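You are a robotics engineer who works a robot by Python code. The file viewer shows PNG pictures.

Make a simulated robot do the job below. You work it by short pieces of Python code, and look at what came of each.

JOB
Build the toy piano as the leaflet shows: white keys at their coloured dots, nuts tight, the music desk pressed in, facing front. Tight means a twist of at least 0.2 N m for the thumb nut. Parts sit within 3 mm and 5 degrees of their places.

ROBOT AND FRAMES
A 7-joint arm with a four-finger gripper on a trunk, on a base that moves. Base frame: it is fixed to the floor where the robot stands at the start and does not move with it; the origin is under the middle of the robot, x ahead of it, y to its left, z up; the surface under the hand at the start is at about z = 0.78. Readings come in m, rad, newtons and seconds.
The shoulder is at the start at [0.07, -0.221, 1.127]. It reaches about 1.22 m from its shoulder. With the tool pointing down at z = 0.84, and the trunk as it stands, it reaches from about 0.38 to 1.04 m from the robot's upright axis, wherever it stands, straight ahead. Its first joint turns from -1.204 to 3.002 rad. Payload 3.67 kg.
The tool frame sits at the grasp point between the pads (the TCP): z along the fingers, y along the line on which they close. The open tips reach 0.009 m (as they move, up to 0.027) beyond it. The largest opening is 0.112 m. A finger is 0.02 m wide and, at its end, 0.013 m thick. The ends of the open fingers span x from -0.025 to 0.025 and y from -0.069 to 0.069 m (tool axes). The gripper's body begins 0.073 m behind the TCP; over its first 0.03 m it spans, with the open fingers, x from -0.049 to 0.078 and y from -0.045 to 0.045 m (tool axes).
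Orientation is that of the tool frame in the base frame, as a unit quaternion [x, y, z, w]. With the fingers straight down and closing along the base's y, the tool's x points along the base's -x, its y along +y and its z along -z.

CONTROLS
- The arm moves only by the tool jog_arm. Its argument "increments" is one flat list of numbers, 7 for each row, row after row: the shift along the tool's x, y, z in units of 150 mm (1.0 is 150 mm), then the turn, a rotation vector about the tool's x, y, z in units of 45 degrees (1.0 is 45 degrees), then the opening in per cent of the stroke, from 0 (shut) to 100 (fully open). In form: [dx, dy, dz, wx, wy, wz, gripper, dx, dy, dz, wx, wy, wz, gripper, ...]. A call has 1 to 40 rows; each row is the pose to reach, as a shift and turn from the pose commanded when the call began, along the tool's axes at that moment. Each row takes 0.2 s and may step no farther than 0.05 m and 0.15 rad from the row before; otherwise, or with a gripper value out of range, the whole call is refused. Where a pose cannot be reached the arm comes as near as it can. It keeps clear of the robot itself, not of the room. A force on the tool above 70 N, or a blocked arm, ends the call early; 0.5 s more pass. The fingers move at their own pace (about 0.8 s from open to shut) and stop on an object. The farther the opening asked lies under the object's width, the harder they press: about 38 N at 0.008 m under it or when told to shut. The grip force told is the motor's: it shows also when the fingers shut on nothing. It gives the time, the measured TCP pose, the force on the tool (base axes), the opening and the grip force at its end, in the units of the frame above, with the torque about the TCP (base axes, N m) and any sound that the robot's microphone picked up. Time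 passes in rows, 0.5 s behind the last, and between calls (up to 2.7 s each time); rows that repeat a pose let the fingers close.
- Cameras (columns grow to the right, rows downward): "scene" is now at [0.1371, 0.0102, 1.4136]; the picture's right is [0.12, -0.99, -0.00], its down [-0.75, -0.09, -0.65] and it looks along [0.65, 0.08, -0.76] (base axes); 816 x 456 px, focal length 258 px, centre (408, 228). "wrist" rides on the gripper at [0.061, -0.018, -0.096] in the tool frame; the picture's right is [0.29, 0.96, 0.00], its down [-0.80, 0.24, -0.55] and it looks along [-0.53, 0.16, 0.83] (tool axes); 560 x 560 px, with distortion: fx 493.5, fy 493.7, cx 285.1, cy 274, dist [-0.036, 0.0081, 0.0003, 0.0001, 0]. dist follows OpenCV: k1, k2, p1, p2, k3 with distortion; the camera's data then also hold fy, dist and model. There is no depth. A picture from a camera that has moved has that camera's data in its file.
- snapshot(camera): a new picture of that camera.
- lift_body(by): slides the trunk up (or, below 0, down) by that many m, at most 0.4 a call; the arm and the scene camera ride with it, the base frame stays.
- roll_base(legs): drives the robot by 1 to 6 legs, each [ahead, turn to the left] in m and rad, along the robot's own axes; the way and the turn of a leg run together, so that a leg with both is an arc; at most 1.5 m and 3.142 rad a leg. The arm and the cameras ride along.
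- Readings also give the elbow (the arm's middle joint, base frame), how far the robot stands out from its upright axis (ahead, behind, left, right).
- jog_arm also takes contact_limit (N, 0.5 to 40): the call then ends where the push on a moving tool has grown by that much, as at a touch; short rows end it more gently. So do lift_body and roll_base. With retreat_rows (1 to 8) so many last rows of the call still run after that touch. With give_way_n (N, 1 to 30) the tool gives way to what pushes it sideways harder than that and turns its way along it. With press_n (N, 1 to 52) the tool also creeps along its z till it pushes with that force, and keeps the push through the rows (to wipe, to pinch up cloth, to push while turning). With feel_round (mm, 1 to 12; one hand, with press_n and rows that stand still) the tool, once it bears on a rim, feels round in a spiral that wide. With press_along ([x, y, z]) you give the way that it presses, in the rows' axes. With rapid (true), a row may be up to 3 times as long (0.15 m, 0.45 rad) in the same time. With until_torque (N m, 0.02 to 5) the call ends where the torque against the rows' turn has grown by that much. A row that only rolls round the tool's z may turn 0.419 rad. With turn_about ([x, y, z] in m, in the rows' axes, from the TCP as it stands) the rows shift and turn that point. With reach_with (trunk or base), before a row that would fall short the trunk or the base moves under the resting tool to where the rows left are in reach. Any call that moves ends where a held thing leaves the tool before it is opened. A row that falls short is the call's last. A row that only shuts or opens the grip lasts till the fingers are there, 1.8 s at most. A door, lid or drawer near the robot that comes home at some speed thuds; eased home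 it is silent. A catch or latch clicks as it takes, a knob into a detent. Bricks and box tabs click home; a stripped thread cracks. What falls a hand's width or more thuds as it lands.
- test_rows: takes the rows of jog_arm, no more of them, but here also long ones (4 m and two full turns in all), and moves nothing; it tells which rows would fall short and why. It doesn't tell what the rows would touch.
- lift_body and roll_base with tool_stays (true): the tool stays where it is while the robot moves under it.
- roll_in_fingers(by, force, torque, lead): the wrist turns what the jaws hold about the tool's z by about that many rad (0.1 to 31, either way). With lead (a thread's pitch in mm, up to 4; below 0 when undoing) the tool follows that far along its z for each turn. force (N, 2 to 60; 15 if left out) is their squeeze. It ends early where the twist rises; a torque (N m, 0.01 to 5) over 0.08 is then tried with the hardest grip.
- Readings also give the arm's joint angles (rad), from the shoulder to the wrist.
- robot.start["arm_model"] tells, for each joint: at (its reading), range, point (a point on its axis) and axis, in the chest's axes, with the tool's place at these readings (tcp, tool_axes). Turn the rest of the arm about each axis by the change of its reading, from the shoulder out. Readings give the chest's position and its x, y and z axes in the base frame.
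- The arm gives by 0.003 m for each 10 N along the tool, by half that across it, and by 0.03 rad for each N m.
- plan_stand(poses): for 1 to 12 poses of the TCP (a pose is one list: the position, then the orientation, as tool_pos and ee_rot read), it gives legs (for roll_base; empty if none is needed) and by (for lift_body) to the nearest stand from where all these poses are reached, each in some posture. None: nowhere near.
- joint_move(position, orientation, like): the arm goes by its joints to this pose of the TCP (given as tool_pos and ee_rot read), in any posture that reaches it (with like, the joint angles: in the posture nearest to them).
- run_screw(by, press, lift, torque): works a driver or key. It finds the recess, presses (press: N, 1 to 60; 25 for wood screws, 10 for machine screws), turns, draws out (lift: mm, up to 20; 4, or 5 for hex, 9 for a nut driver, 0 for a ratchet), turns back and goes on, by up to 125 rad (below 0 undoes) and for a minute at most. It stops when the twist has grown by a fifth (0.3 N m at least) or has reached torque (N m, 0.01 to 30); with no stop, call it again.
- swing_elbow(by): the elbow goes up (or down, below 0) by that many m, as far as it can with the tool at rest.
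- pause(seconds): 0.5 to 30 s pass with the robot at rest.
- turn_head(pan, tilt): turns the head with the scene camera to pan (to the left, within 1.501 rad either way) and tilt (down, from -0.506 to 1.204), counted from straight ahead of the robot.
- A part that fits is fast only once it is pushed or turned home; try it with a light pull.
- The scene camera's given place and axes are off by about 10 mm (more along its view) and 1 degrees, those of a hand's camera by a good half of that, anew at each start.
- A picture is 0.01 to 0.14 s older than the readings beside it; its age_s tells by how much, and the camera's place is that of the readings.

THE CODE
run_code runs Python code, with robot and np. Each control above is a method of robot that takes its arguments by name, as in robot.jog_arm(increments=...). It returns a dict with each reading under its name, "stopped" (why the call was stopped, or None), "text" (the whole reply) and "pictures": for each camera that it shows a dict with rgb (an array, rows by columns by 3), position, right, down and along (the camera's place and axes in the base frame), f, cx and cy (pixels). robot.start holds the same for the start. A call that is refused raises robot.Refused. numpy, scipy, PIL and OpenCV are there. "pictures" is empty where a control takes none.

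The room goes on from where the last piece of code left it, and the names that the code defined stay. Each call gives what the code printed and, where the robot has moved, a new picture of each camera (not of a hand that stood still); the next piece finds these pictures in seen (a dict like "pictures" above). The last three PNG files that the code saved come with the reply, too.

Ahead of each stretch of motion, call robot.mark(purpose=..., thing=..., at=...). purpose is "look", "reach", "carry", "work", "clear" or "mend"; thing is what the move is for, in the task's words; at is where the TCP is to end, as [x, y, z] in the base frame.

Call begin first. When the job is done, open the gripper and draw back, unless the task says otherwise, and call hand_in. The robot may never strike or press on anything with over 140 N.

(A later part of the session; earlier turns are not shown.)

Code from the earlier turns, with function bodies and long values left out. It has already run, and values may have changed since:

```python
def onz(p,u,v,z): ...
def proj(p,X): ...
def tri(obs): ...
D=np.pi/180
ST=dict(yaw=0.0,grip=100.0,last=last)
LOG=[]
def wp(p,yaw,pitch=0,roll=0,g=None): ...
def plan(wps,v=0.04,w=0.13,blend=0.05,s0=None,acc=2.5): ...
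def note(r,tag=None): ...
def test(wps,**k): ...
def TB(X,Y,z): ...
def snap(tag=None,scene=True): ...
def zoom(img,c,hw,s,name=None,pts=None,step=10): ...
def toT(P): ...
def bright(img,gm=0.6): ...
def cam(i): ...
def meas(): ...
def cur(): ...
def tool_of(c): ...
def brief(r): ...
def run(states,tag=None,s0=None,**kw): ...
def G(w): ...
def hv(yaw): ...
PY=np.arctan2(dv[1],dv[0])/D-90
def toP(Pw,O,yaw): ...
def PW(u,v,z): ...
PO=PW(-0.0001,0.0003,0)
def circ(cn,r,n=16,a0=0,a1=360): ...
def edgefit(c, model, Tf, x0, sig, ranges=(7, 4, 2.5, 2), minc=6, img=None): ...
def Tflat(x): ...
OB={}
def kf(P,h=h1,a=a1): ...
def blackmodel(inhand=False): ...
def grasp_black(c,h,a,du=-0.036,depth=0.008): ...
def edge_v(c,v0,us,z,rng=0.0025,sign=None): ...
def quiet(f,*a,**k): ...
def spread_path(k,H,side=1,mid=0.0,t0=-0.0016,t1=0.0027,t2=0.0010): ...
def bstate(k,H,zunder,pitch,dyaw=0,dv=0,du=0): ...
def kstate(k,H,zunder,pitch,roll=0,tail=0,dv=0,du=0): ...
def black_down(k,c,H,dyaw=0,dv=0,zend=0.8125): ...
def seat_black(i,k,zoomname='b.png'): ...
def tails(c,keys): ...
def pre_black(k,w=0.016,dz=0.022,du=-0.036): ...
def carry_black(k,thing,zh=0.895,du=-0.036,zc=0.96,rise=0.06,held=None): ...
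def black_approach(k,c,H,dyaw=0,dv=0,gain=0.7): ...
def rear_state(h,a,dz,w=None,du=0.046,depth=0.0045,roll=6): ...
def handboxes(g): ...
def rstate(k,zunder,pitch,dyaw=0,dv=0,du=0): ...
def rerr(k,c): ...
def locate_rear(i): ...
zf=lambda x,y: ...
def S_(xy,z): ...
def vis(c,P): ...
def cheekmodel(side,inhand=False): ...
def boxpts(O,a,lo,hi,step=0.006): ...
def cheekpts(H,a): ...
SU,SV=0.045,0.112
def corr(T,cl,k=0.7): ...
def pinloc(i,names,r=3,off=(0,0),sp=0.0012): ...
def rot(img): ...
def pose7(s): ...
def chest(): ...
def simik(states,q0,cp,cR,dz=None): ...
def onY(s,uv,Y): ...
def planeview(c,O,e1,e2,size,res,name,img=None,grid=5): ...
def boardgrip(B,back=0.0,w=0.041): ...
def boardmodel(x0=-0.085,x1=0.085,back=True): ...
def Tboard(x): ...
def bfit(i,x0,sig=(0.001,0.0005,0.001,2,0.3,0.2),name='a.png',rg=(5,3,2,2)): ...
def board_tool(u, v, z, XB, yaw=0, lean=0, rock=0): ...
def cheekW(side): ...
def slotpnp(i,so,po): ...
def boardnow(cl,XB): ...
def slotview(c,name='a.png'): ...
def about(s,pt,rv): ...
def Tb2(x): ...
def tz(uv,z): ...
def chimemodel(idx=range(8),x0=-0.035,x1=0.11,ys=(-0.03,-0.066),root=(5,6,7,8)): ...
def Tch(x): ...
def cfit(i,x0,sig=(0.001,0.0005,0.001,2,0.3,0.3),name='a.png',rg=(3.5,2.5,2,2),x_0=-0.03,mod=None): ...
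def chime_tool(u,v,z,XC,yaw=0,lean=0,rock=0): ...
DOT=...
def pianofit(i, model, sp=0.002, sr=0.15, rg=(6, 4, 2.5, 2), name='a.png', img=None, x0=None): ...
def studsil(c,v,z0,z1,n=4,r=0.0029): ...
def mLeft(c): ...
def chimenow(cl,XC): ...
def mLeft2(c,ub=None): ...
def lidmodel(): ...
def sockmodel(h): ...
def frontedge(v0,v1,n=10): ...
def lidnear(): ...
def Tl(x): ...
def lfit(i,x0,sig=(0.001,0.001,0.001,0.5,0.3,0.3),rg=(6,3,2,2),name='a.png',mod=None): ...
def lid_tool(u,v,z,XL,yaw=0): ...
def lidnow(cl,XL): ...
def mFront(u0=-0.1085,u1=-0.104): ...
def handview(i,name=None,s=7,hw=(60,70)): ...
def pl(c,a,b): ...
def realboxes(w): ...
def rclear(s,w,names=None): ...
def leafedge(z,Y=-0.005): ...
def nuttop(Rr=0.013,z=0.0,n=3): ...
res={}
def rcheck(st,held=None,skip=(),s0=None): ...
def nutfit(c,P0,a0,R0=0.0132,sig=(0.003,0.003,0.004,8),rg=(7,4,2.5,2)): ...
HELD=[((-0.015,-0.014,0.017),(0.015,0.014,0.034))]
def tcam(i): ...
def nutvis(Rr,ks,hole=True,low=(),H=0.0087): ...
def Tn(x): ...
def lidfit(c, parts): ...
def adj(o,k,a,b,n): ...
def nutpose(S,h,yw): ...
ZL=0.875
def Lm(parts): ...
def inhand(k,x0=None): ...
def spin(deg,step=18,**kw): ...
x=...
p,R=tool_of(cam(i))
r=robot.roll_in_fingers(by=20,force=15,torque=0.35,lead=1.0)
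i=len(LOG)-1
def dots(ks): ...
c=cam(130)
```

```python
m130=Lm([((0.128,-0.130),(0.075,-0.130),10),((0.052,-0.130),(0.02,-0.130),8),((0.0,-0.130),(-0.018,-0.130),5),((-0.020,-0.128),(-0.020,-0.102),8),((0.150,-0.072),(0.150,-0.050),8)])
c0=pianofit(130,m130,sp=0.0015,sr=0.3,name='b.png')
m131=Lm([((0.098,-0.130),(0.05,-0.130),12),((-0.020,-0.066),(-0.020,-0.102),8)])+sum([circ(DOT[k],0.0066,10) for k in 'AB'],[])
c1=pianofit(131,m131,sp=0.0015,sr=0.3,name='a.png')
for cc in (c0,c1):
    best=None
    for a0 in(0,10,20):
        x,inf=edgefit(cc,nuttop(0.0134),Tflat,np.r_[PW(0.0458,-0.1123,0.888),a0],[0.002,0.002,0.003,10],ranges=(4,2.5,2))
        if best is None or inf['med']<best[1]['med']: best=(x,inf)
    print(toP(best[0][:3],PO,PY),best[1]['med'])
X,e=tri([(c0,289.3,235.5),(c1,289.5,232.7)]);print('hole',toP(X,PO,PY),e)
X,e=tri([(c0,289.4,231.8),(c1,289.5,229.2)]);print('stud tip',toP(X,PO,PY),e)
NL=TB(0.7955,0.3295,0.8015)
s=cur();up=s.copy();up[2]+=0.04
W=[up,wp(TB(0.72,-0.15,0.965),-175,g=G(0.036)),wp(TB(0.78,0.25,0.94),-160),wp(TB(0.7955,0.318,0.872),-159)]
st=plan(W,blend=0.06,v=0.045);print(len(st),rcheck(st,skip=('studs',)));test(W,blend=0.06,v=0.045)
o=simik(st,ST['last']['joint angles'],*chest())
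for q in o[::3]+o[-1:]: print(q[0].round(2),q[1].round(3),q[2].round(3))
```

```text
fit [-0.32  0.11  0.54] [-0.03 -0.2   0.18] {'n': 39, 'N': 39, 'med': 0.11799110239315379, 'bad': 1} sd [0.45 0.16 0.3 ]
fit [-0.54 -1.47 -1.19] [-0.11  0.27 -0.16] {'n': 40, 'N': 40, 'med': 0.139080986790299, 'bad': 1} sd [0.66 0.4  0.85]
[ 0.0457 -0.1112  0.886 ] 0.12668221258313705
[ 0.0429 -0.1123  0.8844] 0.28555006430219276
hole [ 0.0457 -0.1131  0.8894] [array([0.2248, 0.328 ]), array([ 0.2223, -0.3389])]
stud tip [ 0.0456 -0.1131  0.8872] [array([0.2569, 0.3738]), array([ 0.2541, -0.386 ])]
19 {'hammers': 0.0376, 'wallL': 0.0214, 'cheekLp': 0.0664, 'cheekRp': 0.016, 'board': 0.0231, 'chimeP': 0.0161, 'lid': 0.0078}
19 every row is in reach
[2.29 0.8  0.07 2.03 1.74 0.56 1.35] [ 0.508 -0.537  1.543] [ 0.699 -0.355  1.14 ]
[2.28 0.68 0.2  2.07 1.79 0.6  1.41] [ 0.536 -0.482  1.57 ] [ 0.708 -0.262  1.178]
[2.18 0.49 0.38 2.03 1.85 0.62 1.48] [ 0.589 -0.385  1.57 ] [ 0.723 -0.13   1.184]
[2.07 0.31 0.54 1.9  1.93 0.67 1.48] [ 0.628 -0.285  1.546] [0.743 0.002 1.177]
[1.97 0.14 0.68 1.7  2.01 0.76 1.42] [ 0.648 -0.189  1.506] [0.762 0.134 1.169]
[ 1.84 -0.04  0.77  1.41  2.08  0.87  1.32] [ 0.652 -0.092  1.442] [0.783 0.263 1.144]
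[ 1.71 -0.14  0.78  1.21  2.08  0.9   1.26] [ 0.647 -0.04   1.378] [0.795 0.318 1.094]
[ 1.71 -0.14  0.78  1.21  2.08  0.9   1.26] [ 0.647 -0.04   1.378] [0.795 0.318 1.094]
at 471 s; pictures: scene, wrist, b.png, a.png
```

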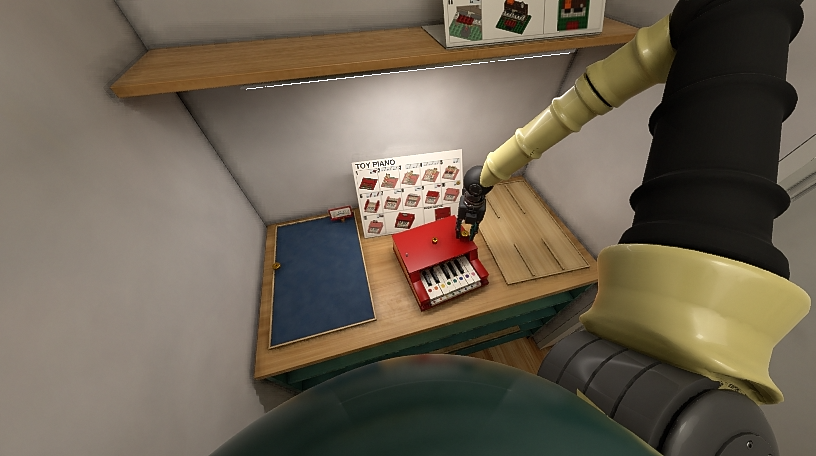

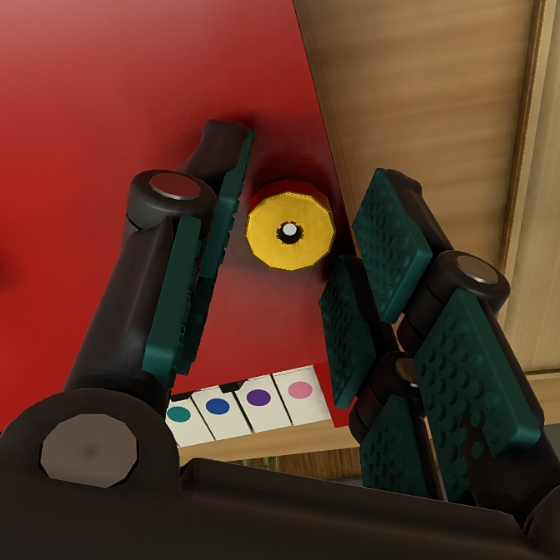

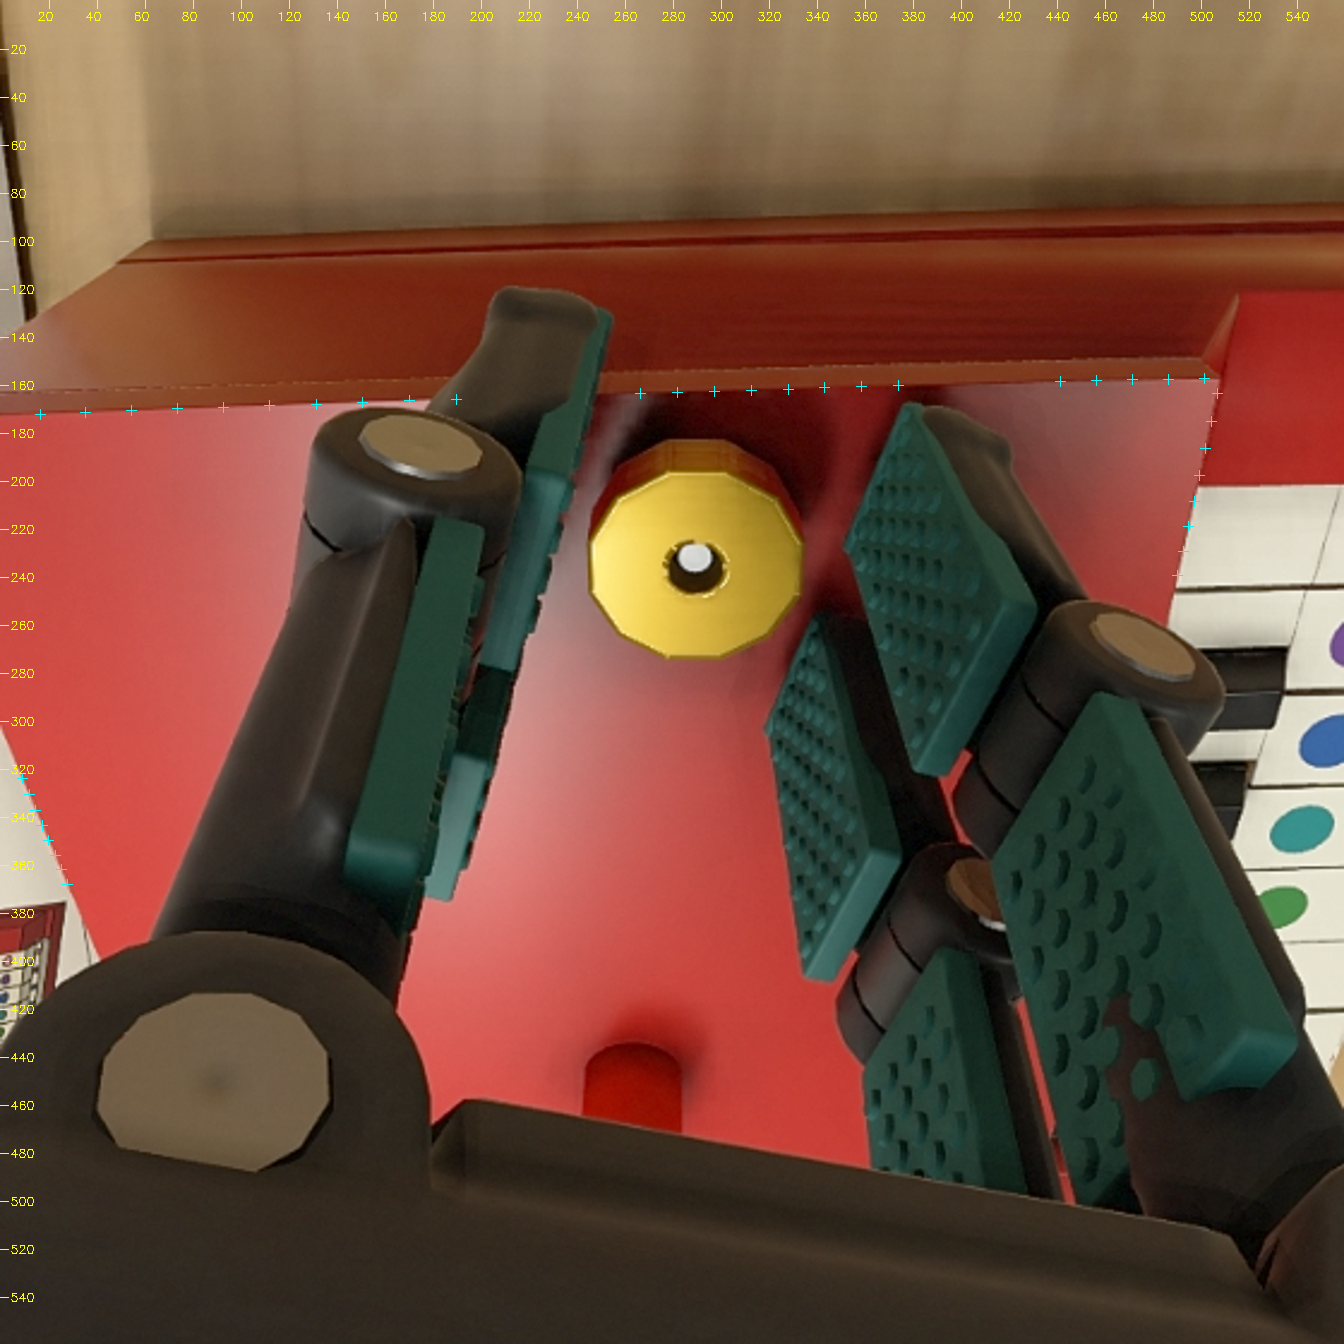

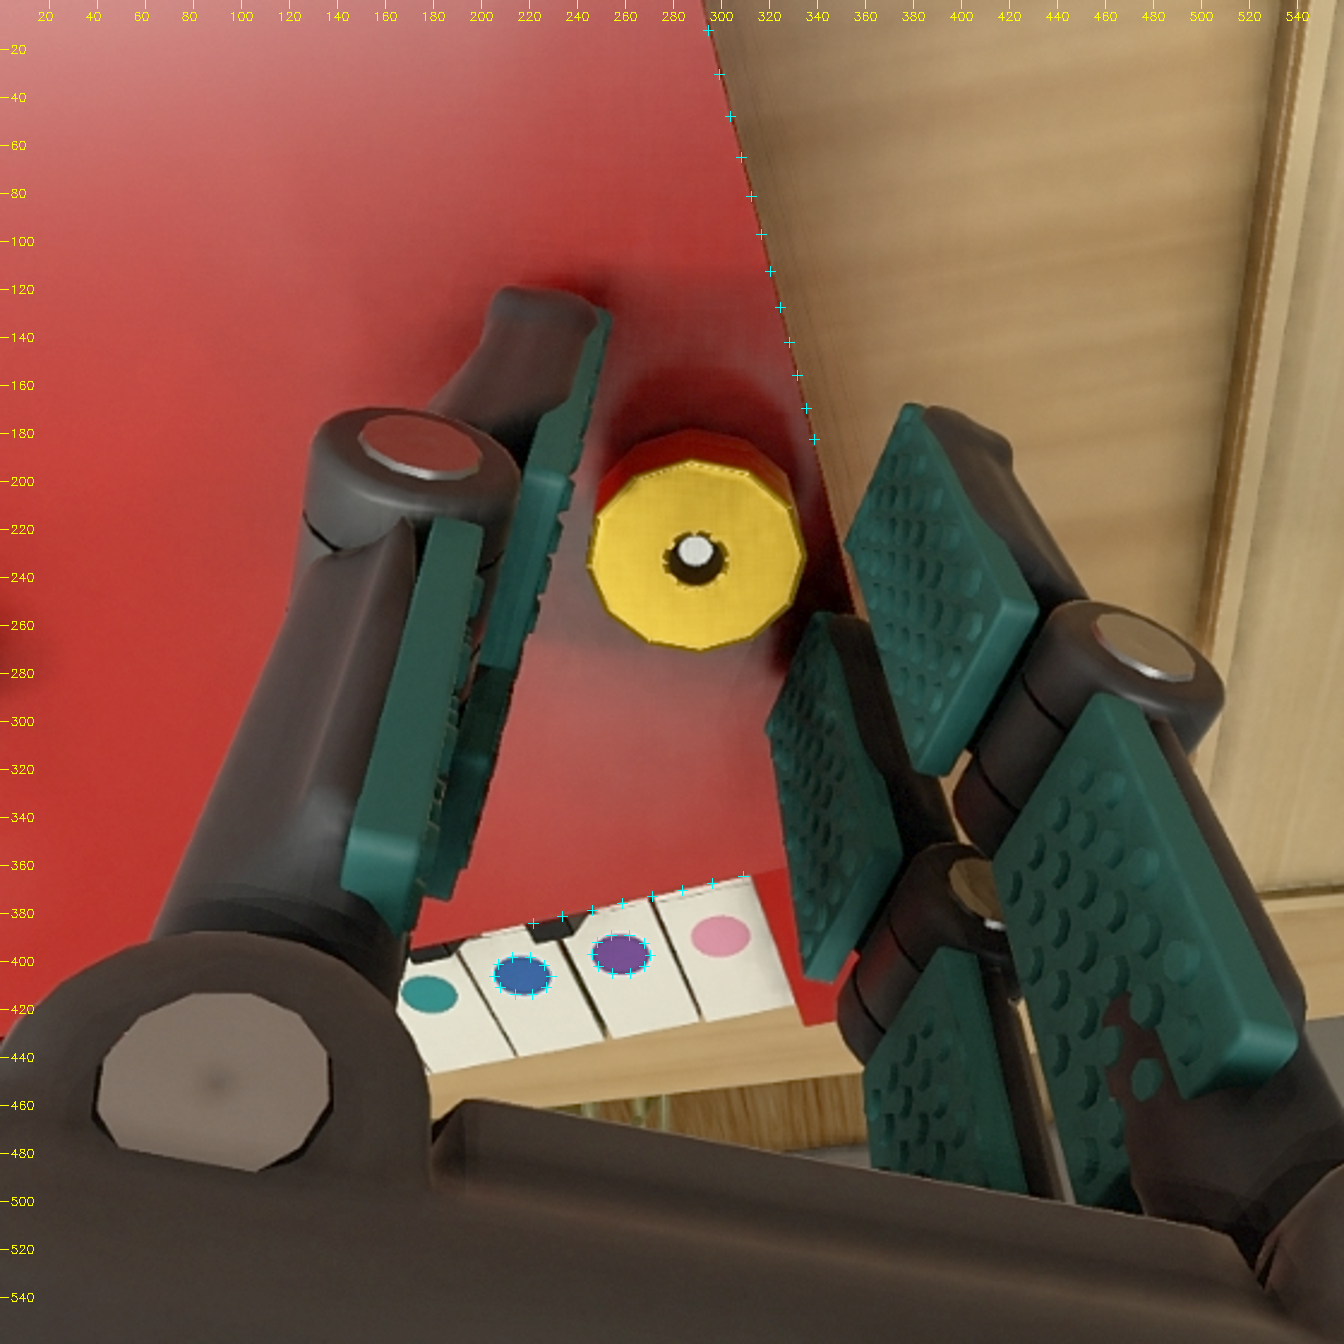

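```python
OB['nutRp']=np.array([PW(SU+0.013*np.cos(a),-SV+0.013*np.sin(a),z) for a in np.arange(0,6.28,0.5) for z in(0.88,0.889)])
print(rcheck(st))
robot.mark(purpose="reach",thing="second thumb nut",at=list(TB(0.7955,0.3295,0.822)))
r=run(st);snap('nutL_hi');i=len(LOG)-1;c=cam(i)
zoom(bright(c['rgb'],0.6),(280,280),280,2.4,'a.png',pts=proj(c,NL),step=20)
```

```text
{'studs': -0.0081, 'hammers': 0.0376, 'wallL': 0.0214, 'cheekLp': 0.0664, 'cheekRp': 0.016, 'board': 0.0231, 'chimeP': 0.0161, 'lid': 0.0078, 'nutRp': -0.0062}
t=474.8 pos=[0.6297 0.5824 0.872 ] ypr=[-159.27   -0.11    0.02] meas-cmd=[1.  0.4 0. ][-0.27 -0.11  0.02] F=[0.1, 0.6, -0.3] M=[0.02, -0.03, 0.0] w=0.0346 gf=0.0 q=[1.709, -0.138, 0.782, 1.201, 2.084, 0.904, 1.258] elb=[0.6189, 0.1931, 1.3767] chz=1.3325 stop=None
snap 132 nutL_hi
at 475 s; pictures: scene, wrist, a.png
```

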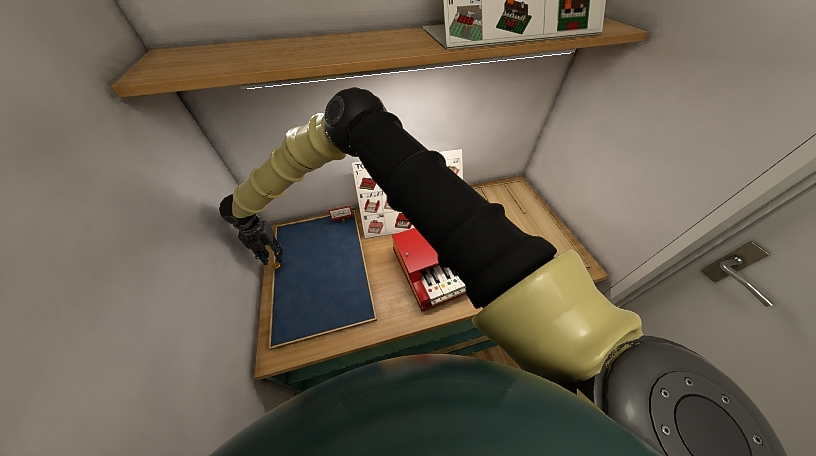

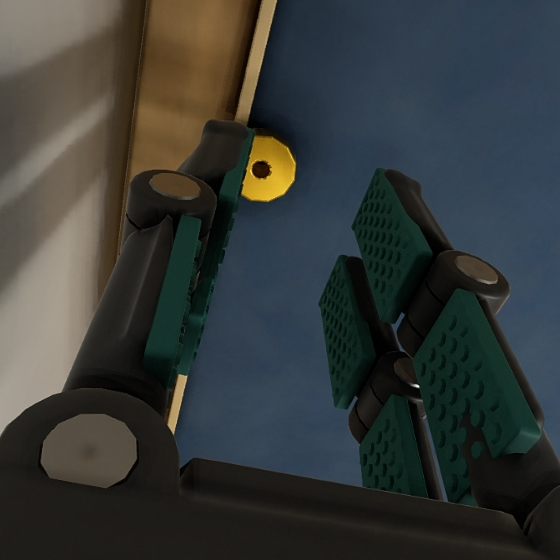

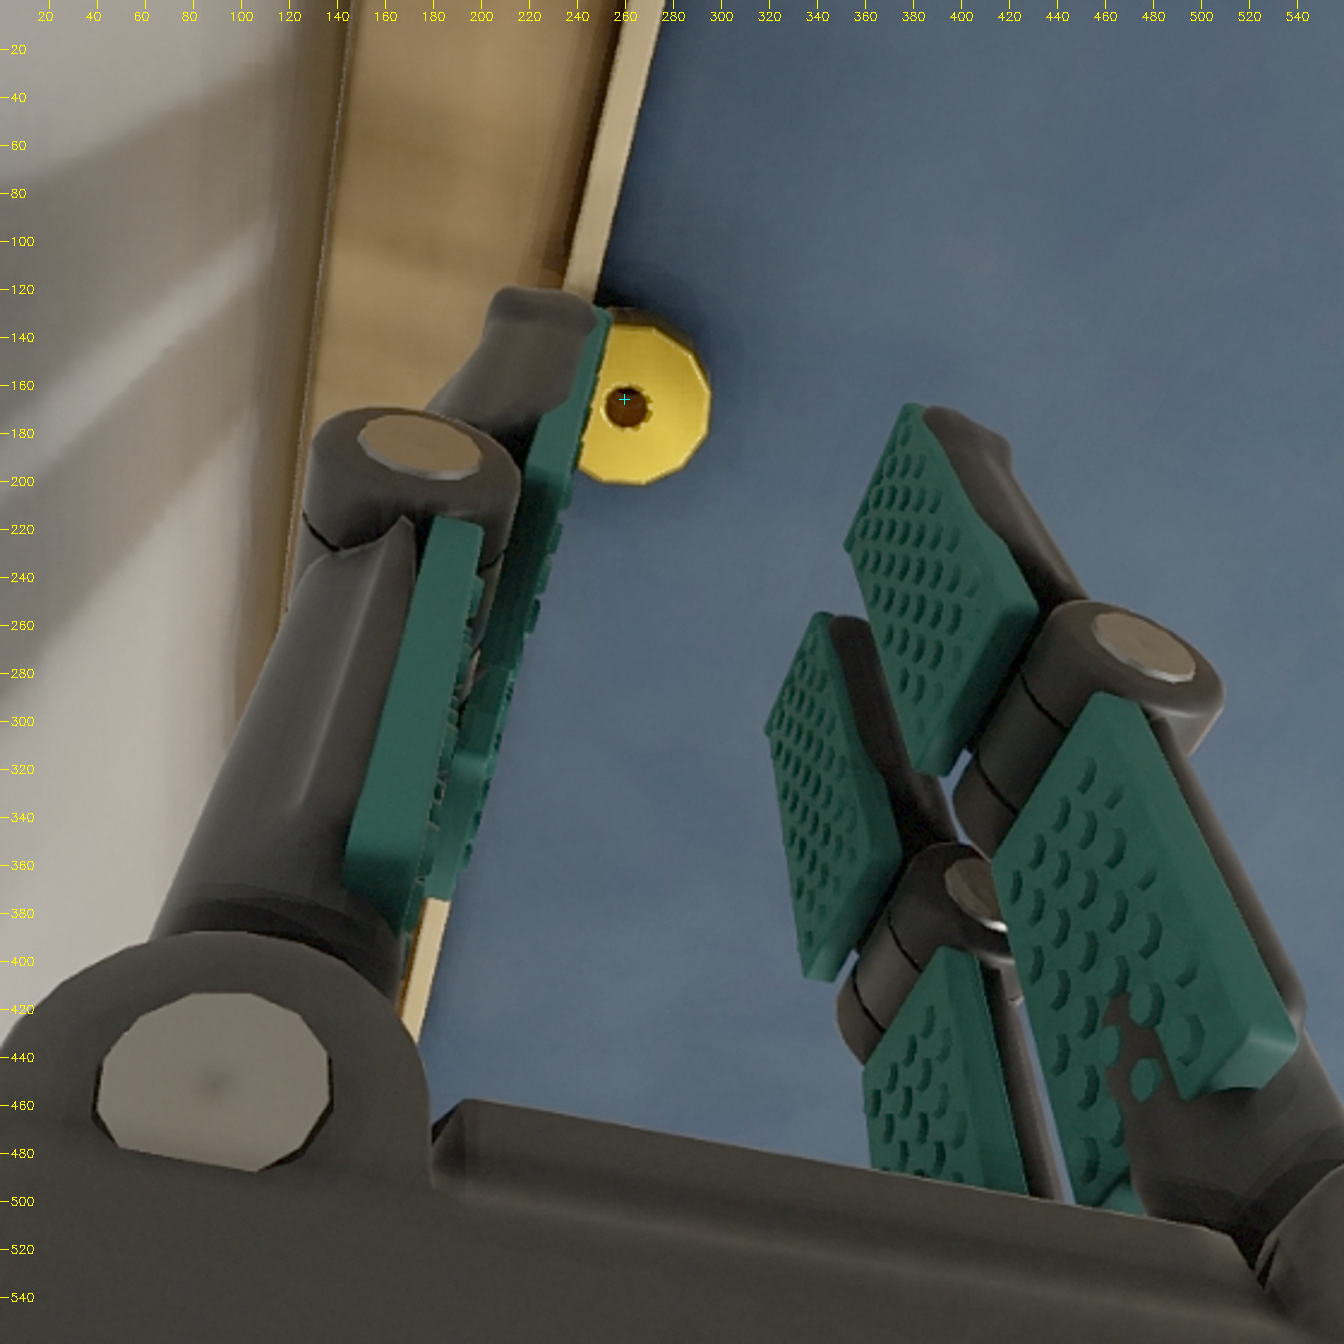

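```python
print(toT([onz(c,u,v,0.785) for u,v in((145,10),(133,130),(119,250))]))
X,e=tri([(cam(41),*proj(cam(41),res[41][0][:3])[0]),(c,260.3,169.2)]);print(toT(X),e)
NLm=onz(c,260.3,169.2,0.8020);print(toT(NLm))
print('rim',toT([onz(c,u,v,0.793) for u,v in((277,2),(249,120),(186,378))]))
T=wp(np.r_[NLm[:2],0.8222],-159,g=G(0.035));T=about(T,NLm,0.7*D*TB(1,0,0));s=corr(T,c)
mid=s.copy();mid[2]+=0.024;mid[:3]+=TB(0,-0.001,0)
st=plan([mid,s],v=0.012,blend=0.012);print(len(st),rcheck(st))
r=run(st,contact_limit=4);snap('nutL_at');i=len(LOG)-1;c=cam(i)
zoom(bright(c['rgb'],0.6),(280,280),280,2.4,'a.png',step=20)
def intool(k,x0,ks=range(12),Rr=0.0131):
    x,inf=edgefit(tcam(k),nutvis(Rr,ks,low=(11,0,1)),Tn,np.array(x0,float),[0.002,0.002,0.003,8,2,2],ranges=(7,4,2.5,2),minc=3);print(x[:3]*1000,x[3:],inf['n'],inf['med'],inf['bad']);return x,inf
x,inf=intool(i,[0,0,0.019,0,0,0])
```

```text
[[0.8328 0.3817 0.785 ]
 [0.7892 0.38   0.785 ]
 [0.7323 0.3789 0.785 ]]
[0.7943 0.3288 0.8011] [array([0.2907, 0.3198]), array([ 0.3068, -0.3027])]
[0.7945 0.329  0.802 ]
rim [[0.8489 0.3386 0.793 ]
 [0.8084 0.3375 0.793 ]
 [0.6695 0.3352 0.793 ]]
delta [ -5.6   8.6 -50. ] [ 0.14  0.09 -0.53]
7 {'wallL': 0.0125}
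t=477.4 pos=[0.6254 0.591  0.8211] ypr=[-158.91    0.3    -0.29] meas-cmd=[ 2.3  0.4 -0.9][-0.05  0.2   0.25] F=[0.2, -0.4, 0.0] M=[0.01, -0.01, -0.01] w=0.0346 gf=0.0 q=[1.623, -0.166, 0.766, 1.126, 2.063, 0.883, 1.239] elb=[0.6083, 0.206, 1.3317] chz=1.3325 stop=None
snap 133 nutL_at
[ 0.3966 -1.4455 19.8718] [ 2.4605 -0.4632  0.4861] 60 0.28308076211031263 9
at 477 s; pictures: scene, wrist, a.png
```

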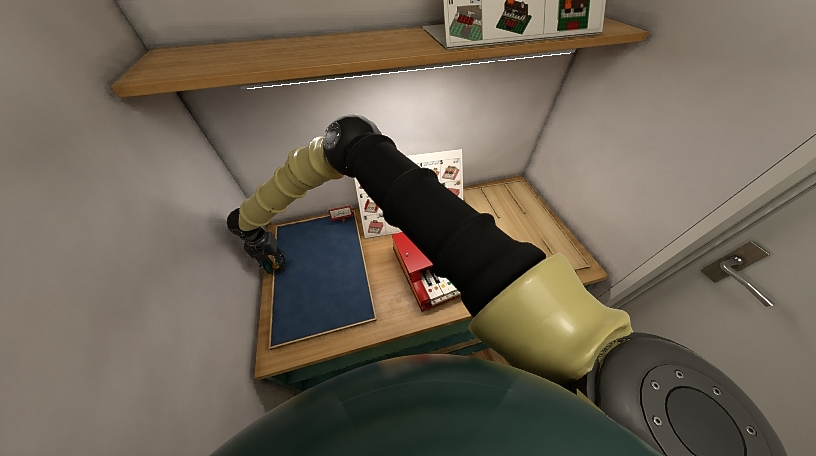

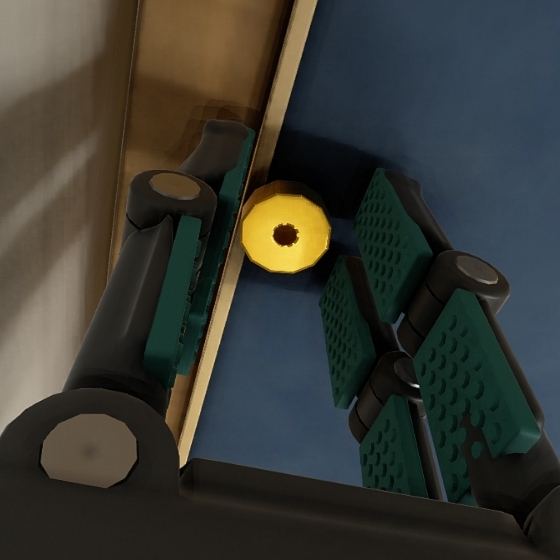

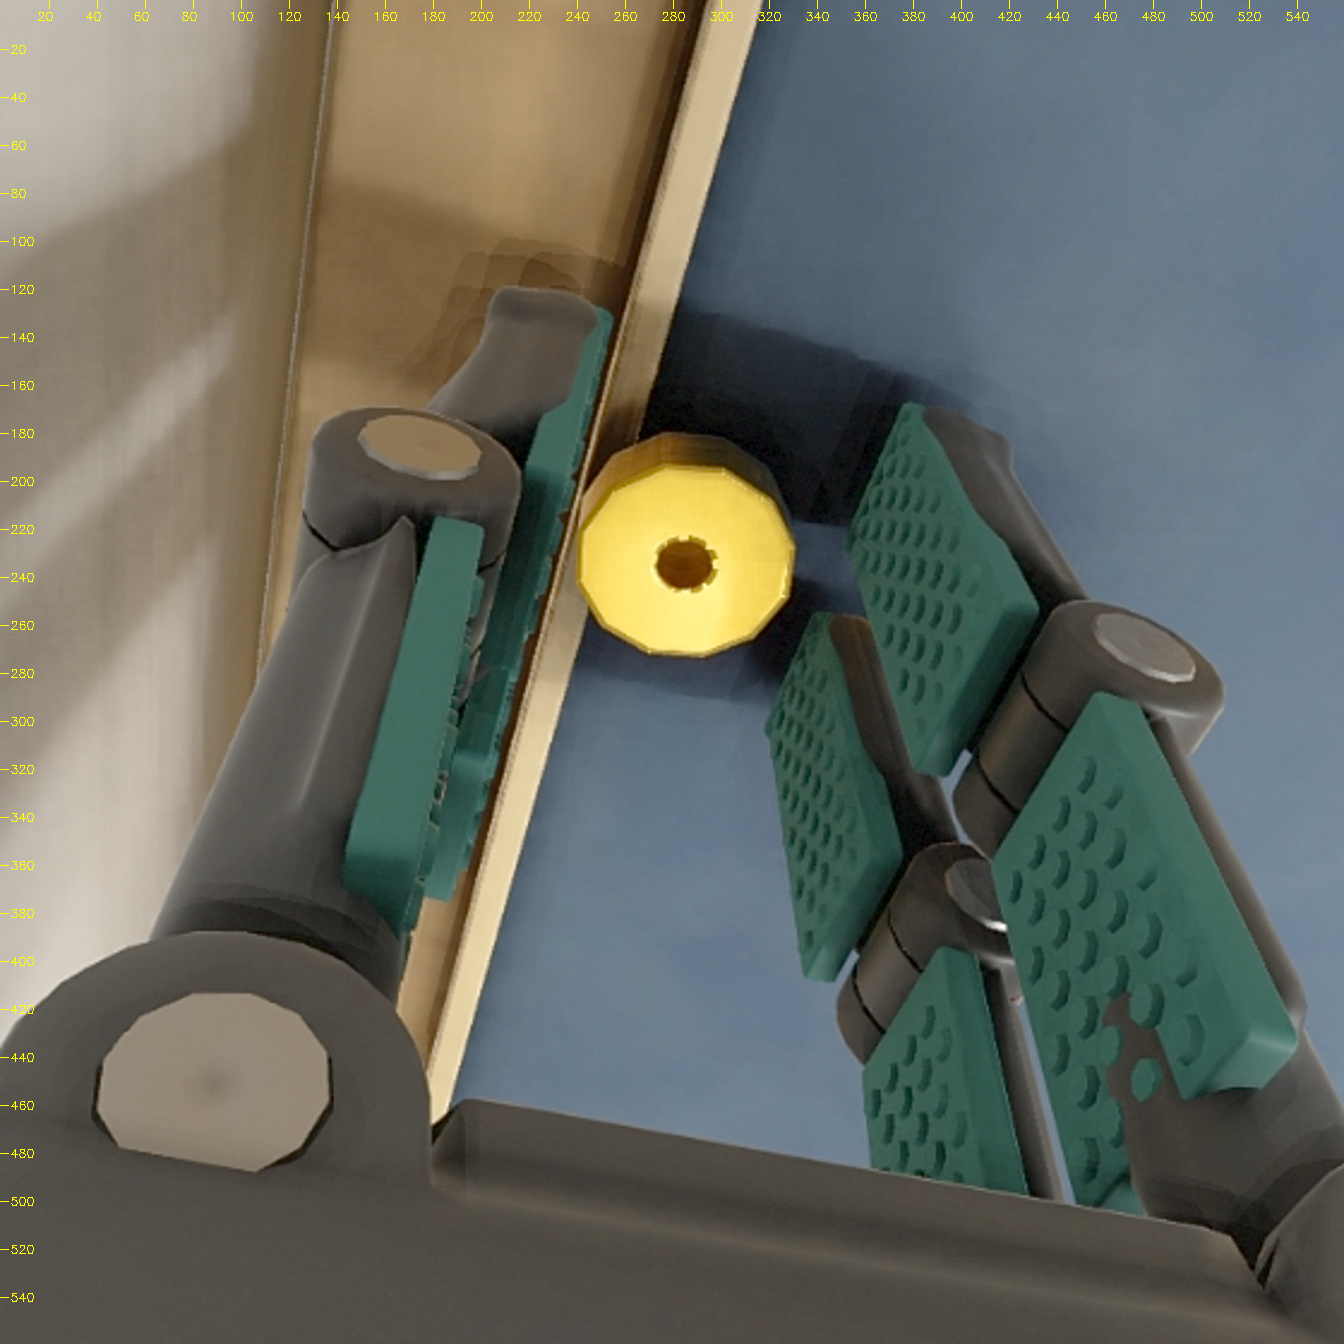

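```python
s1=cur();s1[6]=G(0.028);s2=cur();s2[6]=G(0.018)
r=run([s1,s2,s2]);snap('nutL_grip');i=len(LOG)-1
x,inf=intool(i,[0.0005,-0.0003,0.0195,0,0,0],ks=(11,0,1,2,3,4,5,6))
zoom(bright(LOG[i]['wrist']['rgb'],0.6),(290,235),100,6,'a.png',pts=inf['uv'],step=20)
yw=-10;hov=PW(SU,SV,0.950)+0.011*hv(yw)
W=[wp(TB(0.7945,0.322,0.862),-159),wp(TB(0.775,0.255,0.925),-152),wp(TB(0.715,0.02,0.968),-70),wp(hov,yw)]
st=plan(W,w=0.14,blend=0.05);print(len(st),rcheck(st,HELD));test(W,w=0.14,blend=0.05)
o=simik(st,ST['last']['joint angles'],*chest());print(o[-1],max(q[1][0] for q in o))
```

```text
t=478.5 pos=[0.6256 0.5896 0.8223] ypr=[-158.91    0.39   -0.42] meas-cmd=[ 2.5 -1.   0.3][-0.05  0.29  0.11] F=[-0.7, -0.3, 0.8] M=[-0.03, 0.0, 0.02] w=0.0226 gf=19.0 q=[1.625, -0.166, 0.768, 1.124, 2.065, 0.885, 1.237] elb=[0.6083, 0.206, 1.3317] chz=1.3325 stop=None
   > mean force: [-0.17, -0.15, 0.35]
snap 134 nutL_grip
[ 1.2303 -0.6609 19.2651] [ 1.2538 -1.627   1.5811] 44 0.22247566622166687 5
23 {'studs': 0.025, 'hammers': 0.0719, 'wallL': 0.0125, 'cheekLp': 0.0492, 'board': 0.0579, 'chimeP': 0.0492, 'lid': 0.041}
23 every row is in reach
(array([ 2.0371,  0.7407,  0.607 ,  2.1267,  1.5524,  0.8616, -1.2234]), array([ 0.5713, -0.49  ,  1.4846]), array([ 0.6772, -0.1401,  1.1715]), np.float64(2.1723375492288475e-16)) 0.6581658160937442
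at 479 s; pictures: scene, wrist, a.png
```

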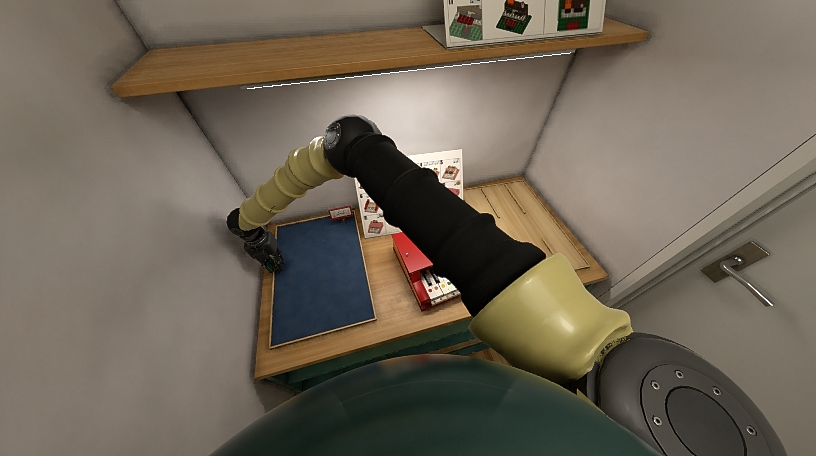

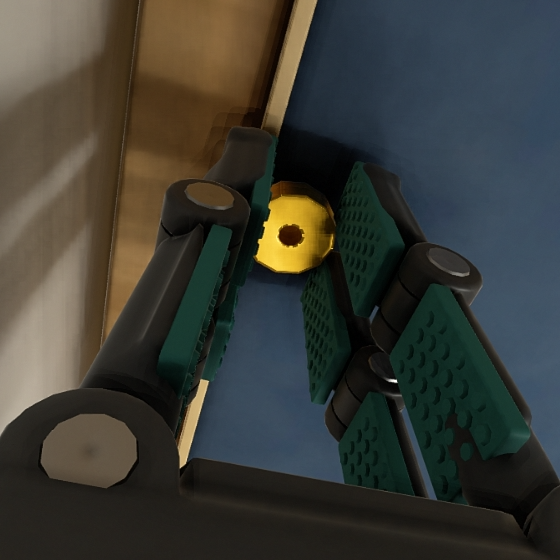

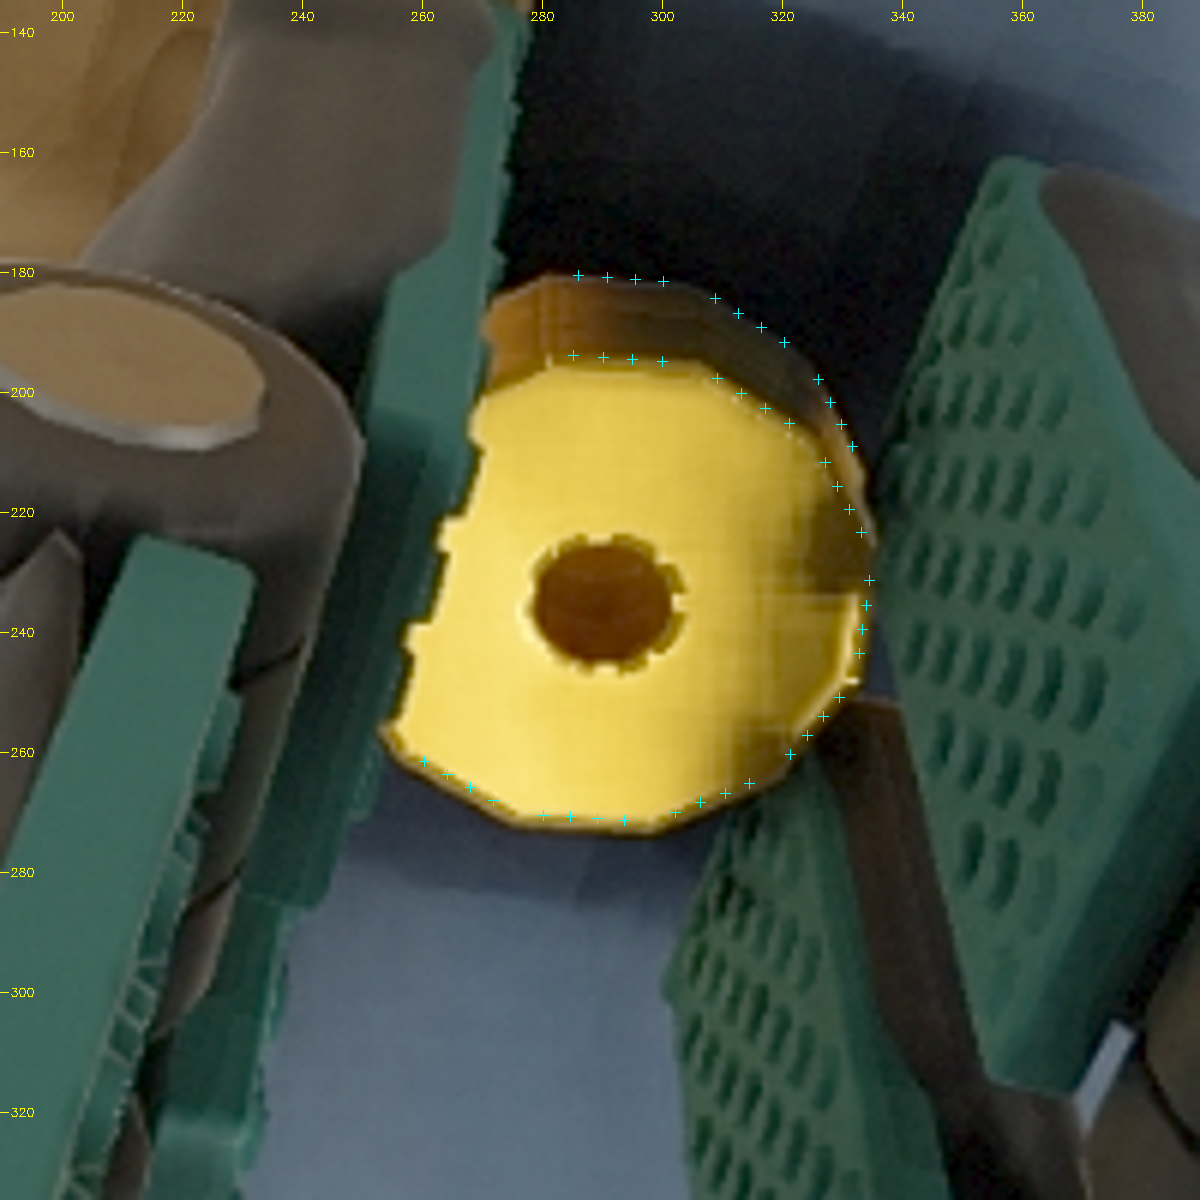

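```python
robot.mark(purpose="carry",thing="second thumb nut",at=list(PW(SU,SV,0.914)))
r=run(st);snap('nutL_hov');i=len(LOG)-1;c=cam(i)
zoom(bright(c['rgb'],0.7),(280,280),280,2.4,'a.png',pts=proj(c,[PW(SU,SV,0.887),PW(SU,SV,0.875),PW(0.06,0.0005,0.892)]),step=20)
zoom(bright(c['rgb'],0.6),proj(c,PW(SU,SV,0.882))[0],22,20,'b.png',step=5)
```

```text
t=483.6 pos=[0.6834 0.112  0.9512] ypr=[-10.21   0.14  -0.33] meas-cmd=[0.9 0.1 1.2][-0.21  0.14 -0.33] F=[-0.7, 0.2, -0.7] M=[0.0, 0.01, 0.0] w=0.0226 gf=18.4 q=[2.047, 0.731, 0.597, 2.128, 1.562, 0.859, -1.218] elb=[0.7081, -0.248, 1.4882] chz=1.3323 stop=None
snap 135 nutL_hov
at 484 s; pictures: scene, wrist, a.png, b.png
```

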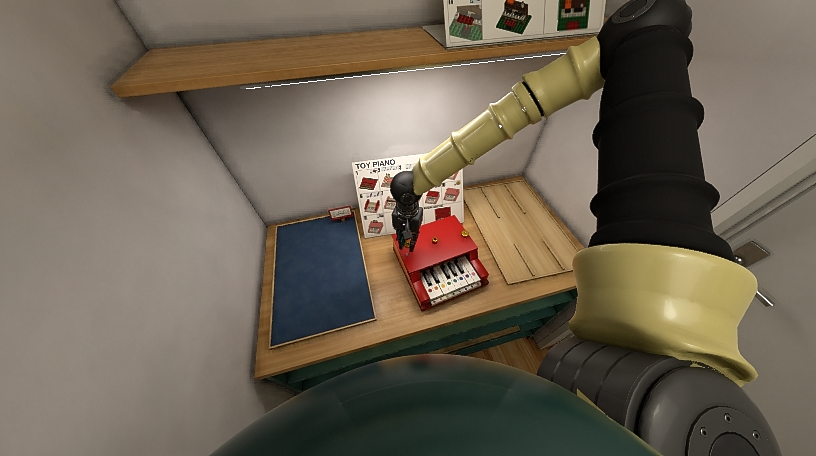

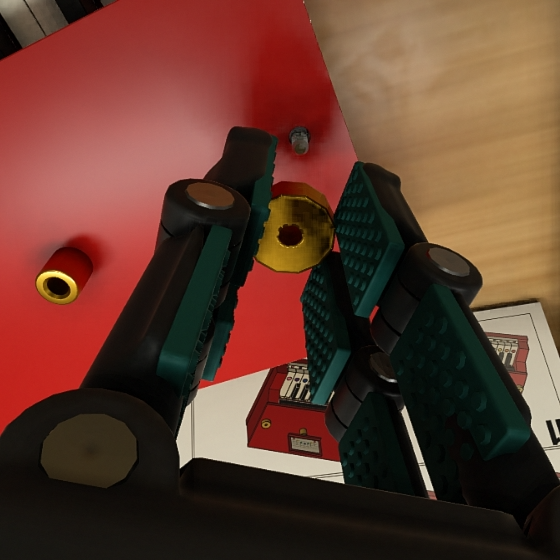

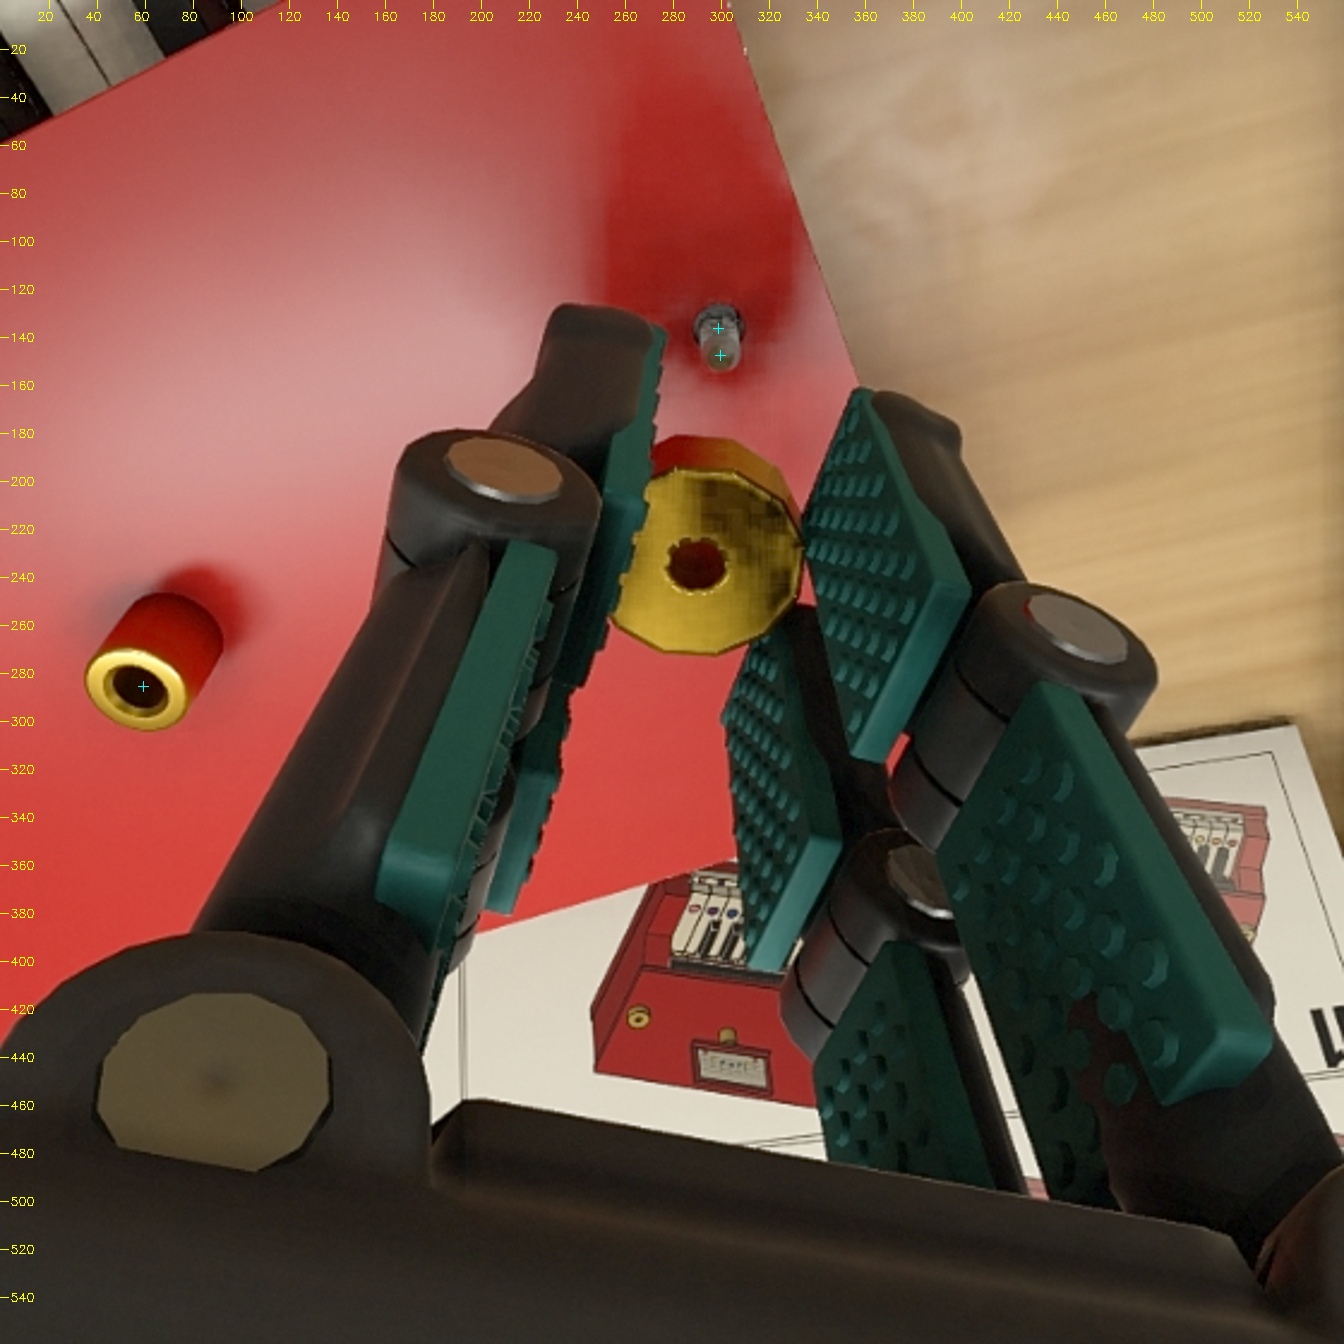

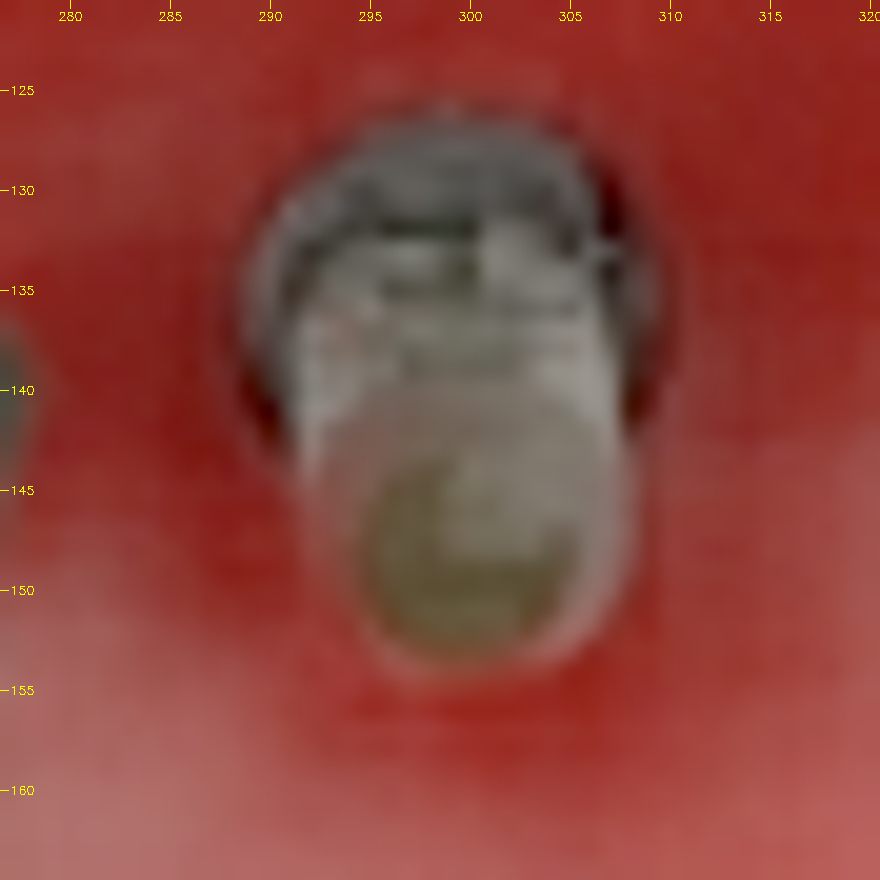

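```python
print(toP([onz(c,u,v,ZL) for u,v in((5,57),(110,4),(305,10),(355,155),(205,387),(295,360))],PO,PY))
m135=Lm([((-0.020,0.028),(-0.020,0.064),12),((0.008,0.130),(0.056,0.130),14),((0.150,0.026),(0.150,0.066),12)])
c5=pianofit(135,m135,sp=0.0015,sr=0.2,name='b.png');S5=onz(c5,299.9,148.3,0.8865);print('stud in lid frame',toP(S5,PO,PY))
inhand(135,np.r_[0.001,-0.0005,0.0195,4,0,0])
AIM=S5+[-0.00055,-0.0004,0]
T=nutpose(AIM,0.004,-10);s=corr(T,c5)
mid=s.copy();mid[2]+=0.010
```

```text
[[-0.02    0.0283  0.875 ]
 [-0.0197  0.071   0.875 ]
 [ 0.0063  0.1293  0.875 ]
 [ 0.0597  0.1292  0.875 ]
 [ 0.15    0.0184  0.875 ]
 [ 0.1498  0.069   0.875 ]]
fit [-0.38  0.39  0.03] [-0.06 -0.03  0.17] {'n': 38, 'N': 38, 'med': 0.10523442842737146, 'bad': 0} sd [0.3  0.27 0.37]
stud in lid frame [0.0453 0.1123 0.8865]
nut in hand [-0.11 -0.3  21.4 ] [ 1.7 -0.4  3.5] 44 0.18 4
delta [-10.7   1.9 -28.5] [-0.03 -0.08  0.23]
at 484 s; pictures: b.png
```

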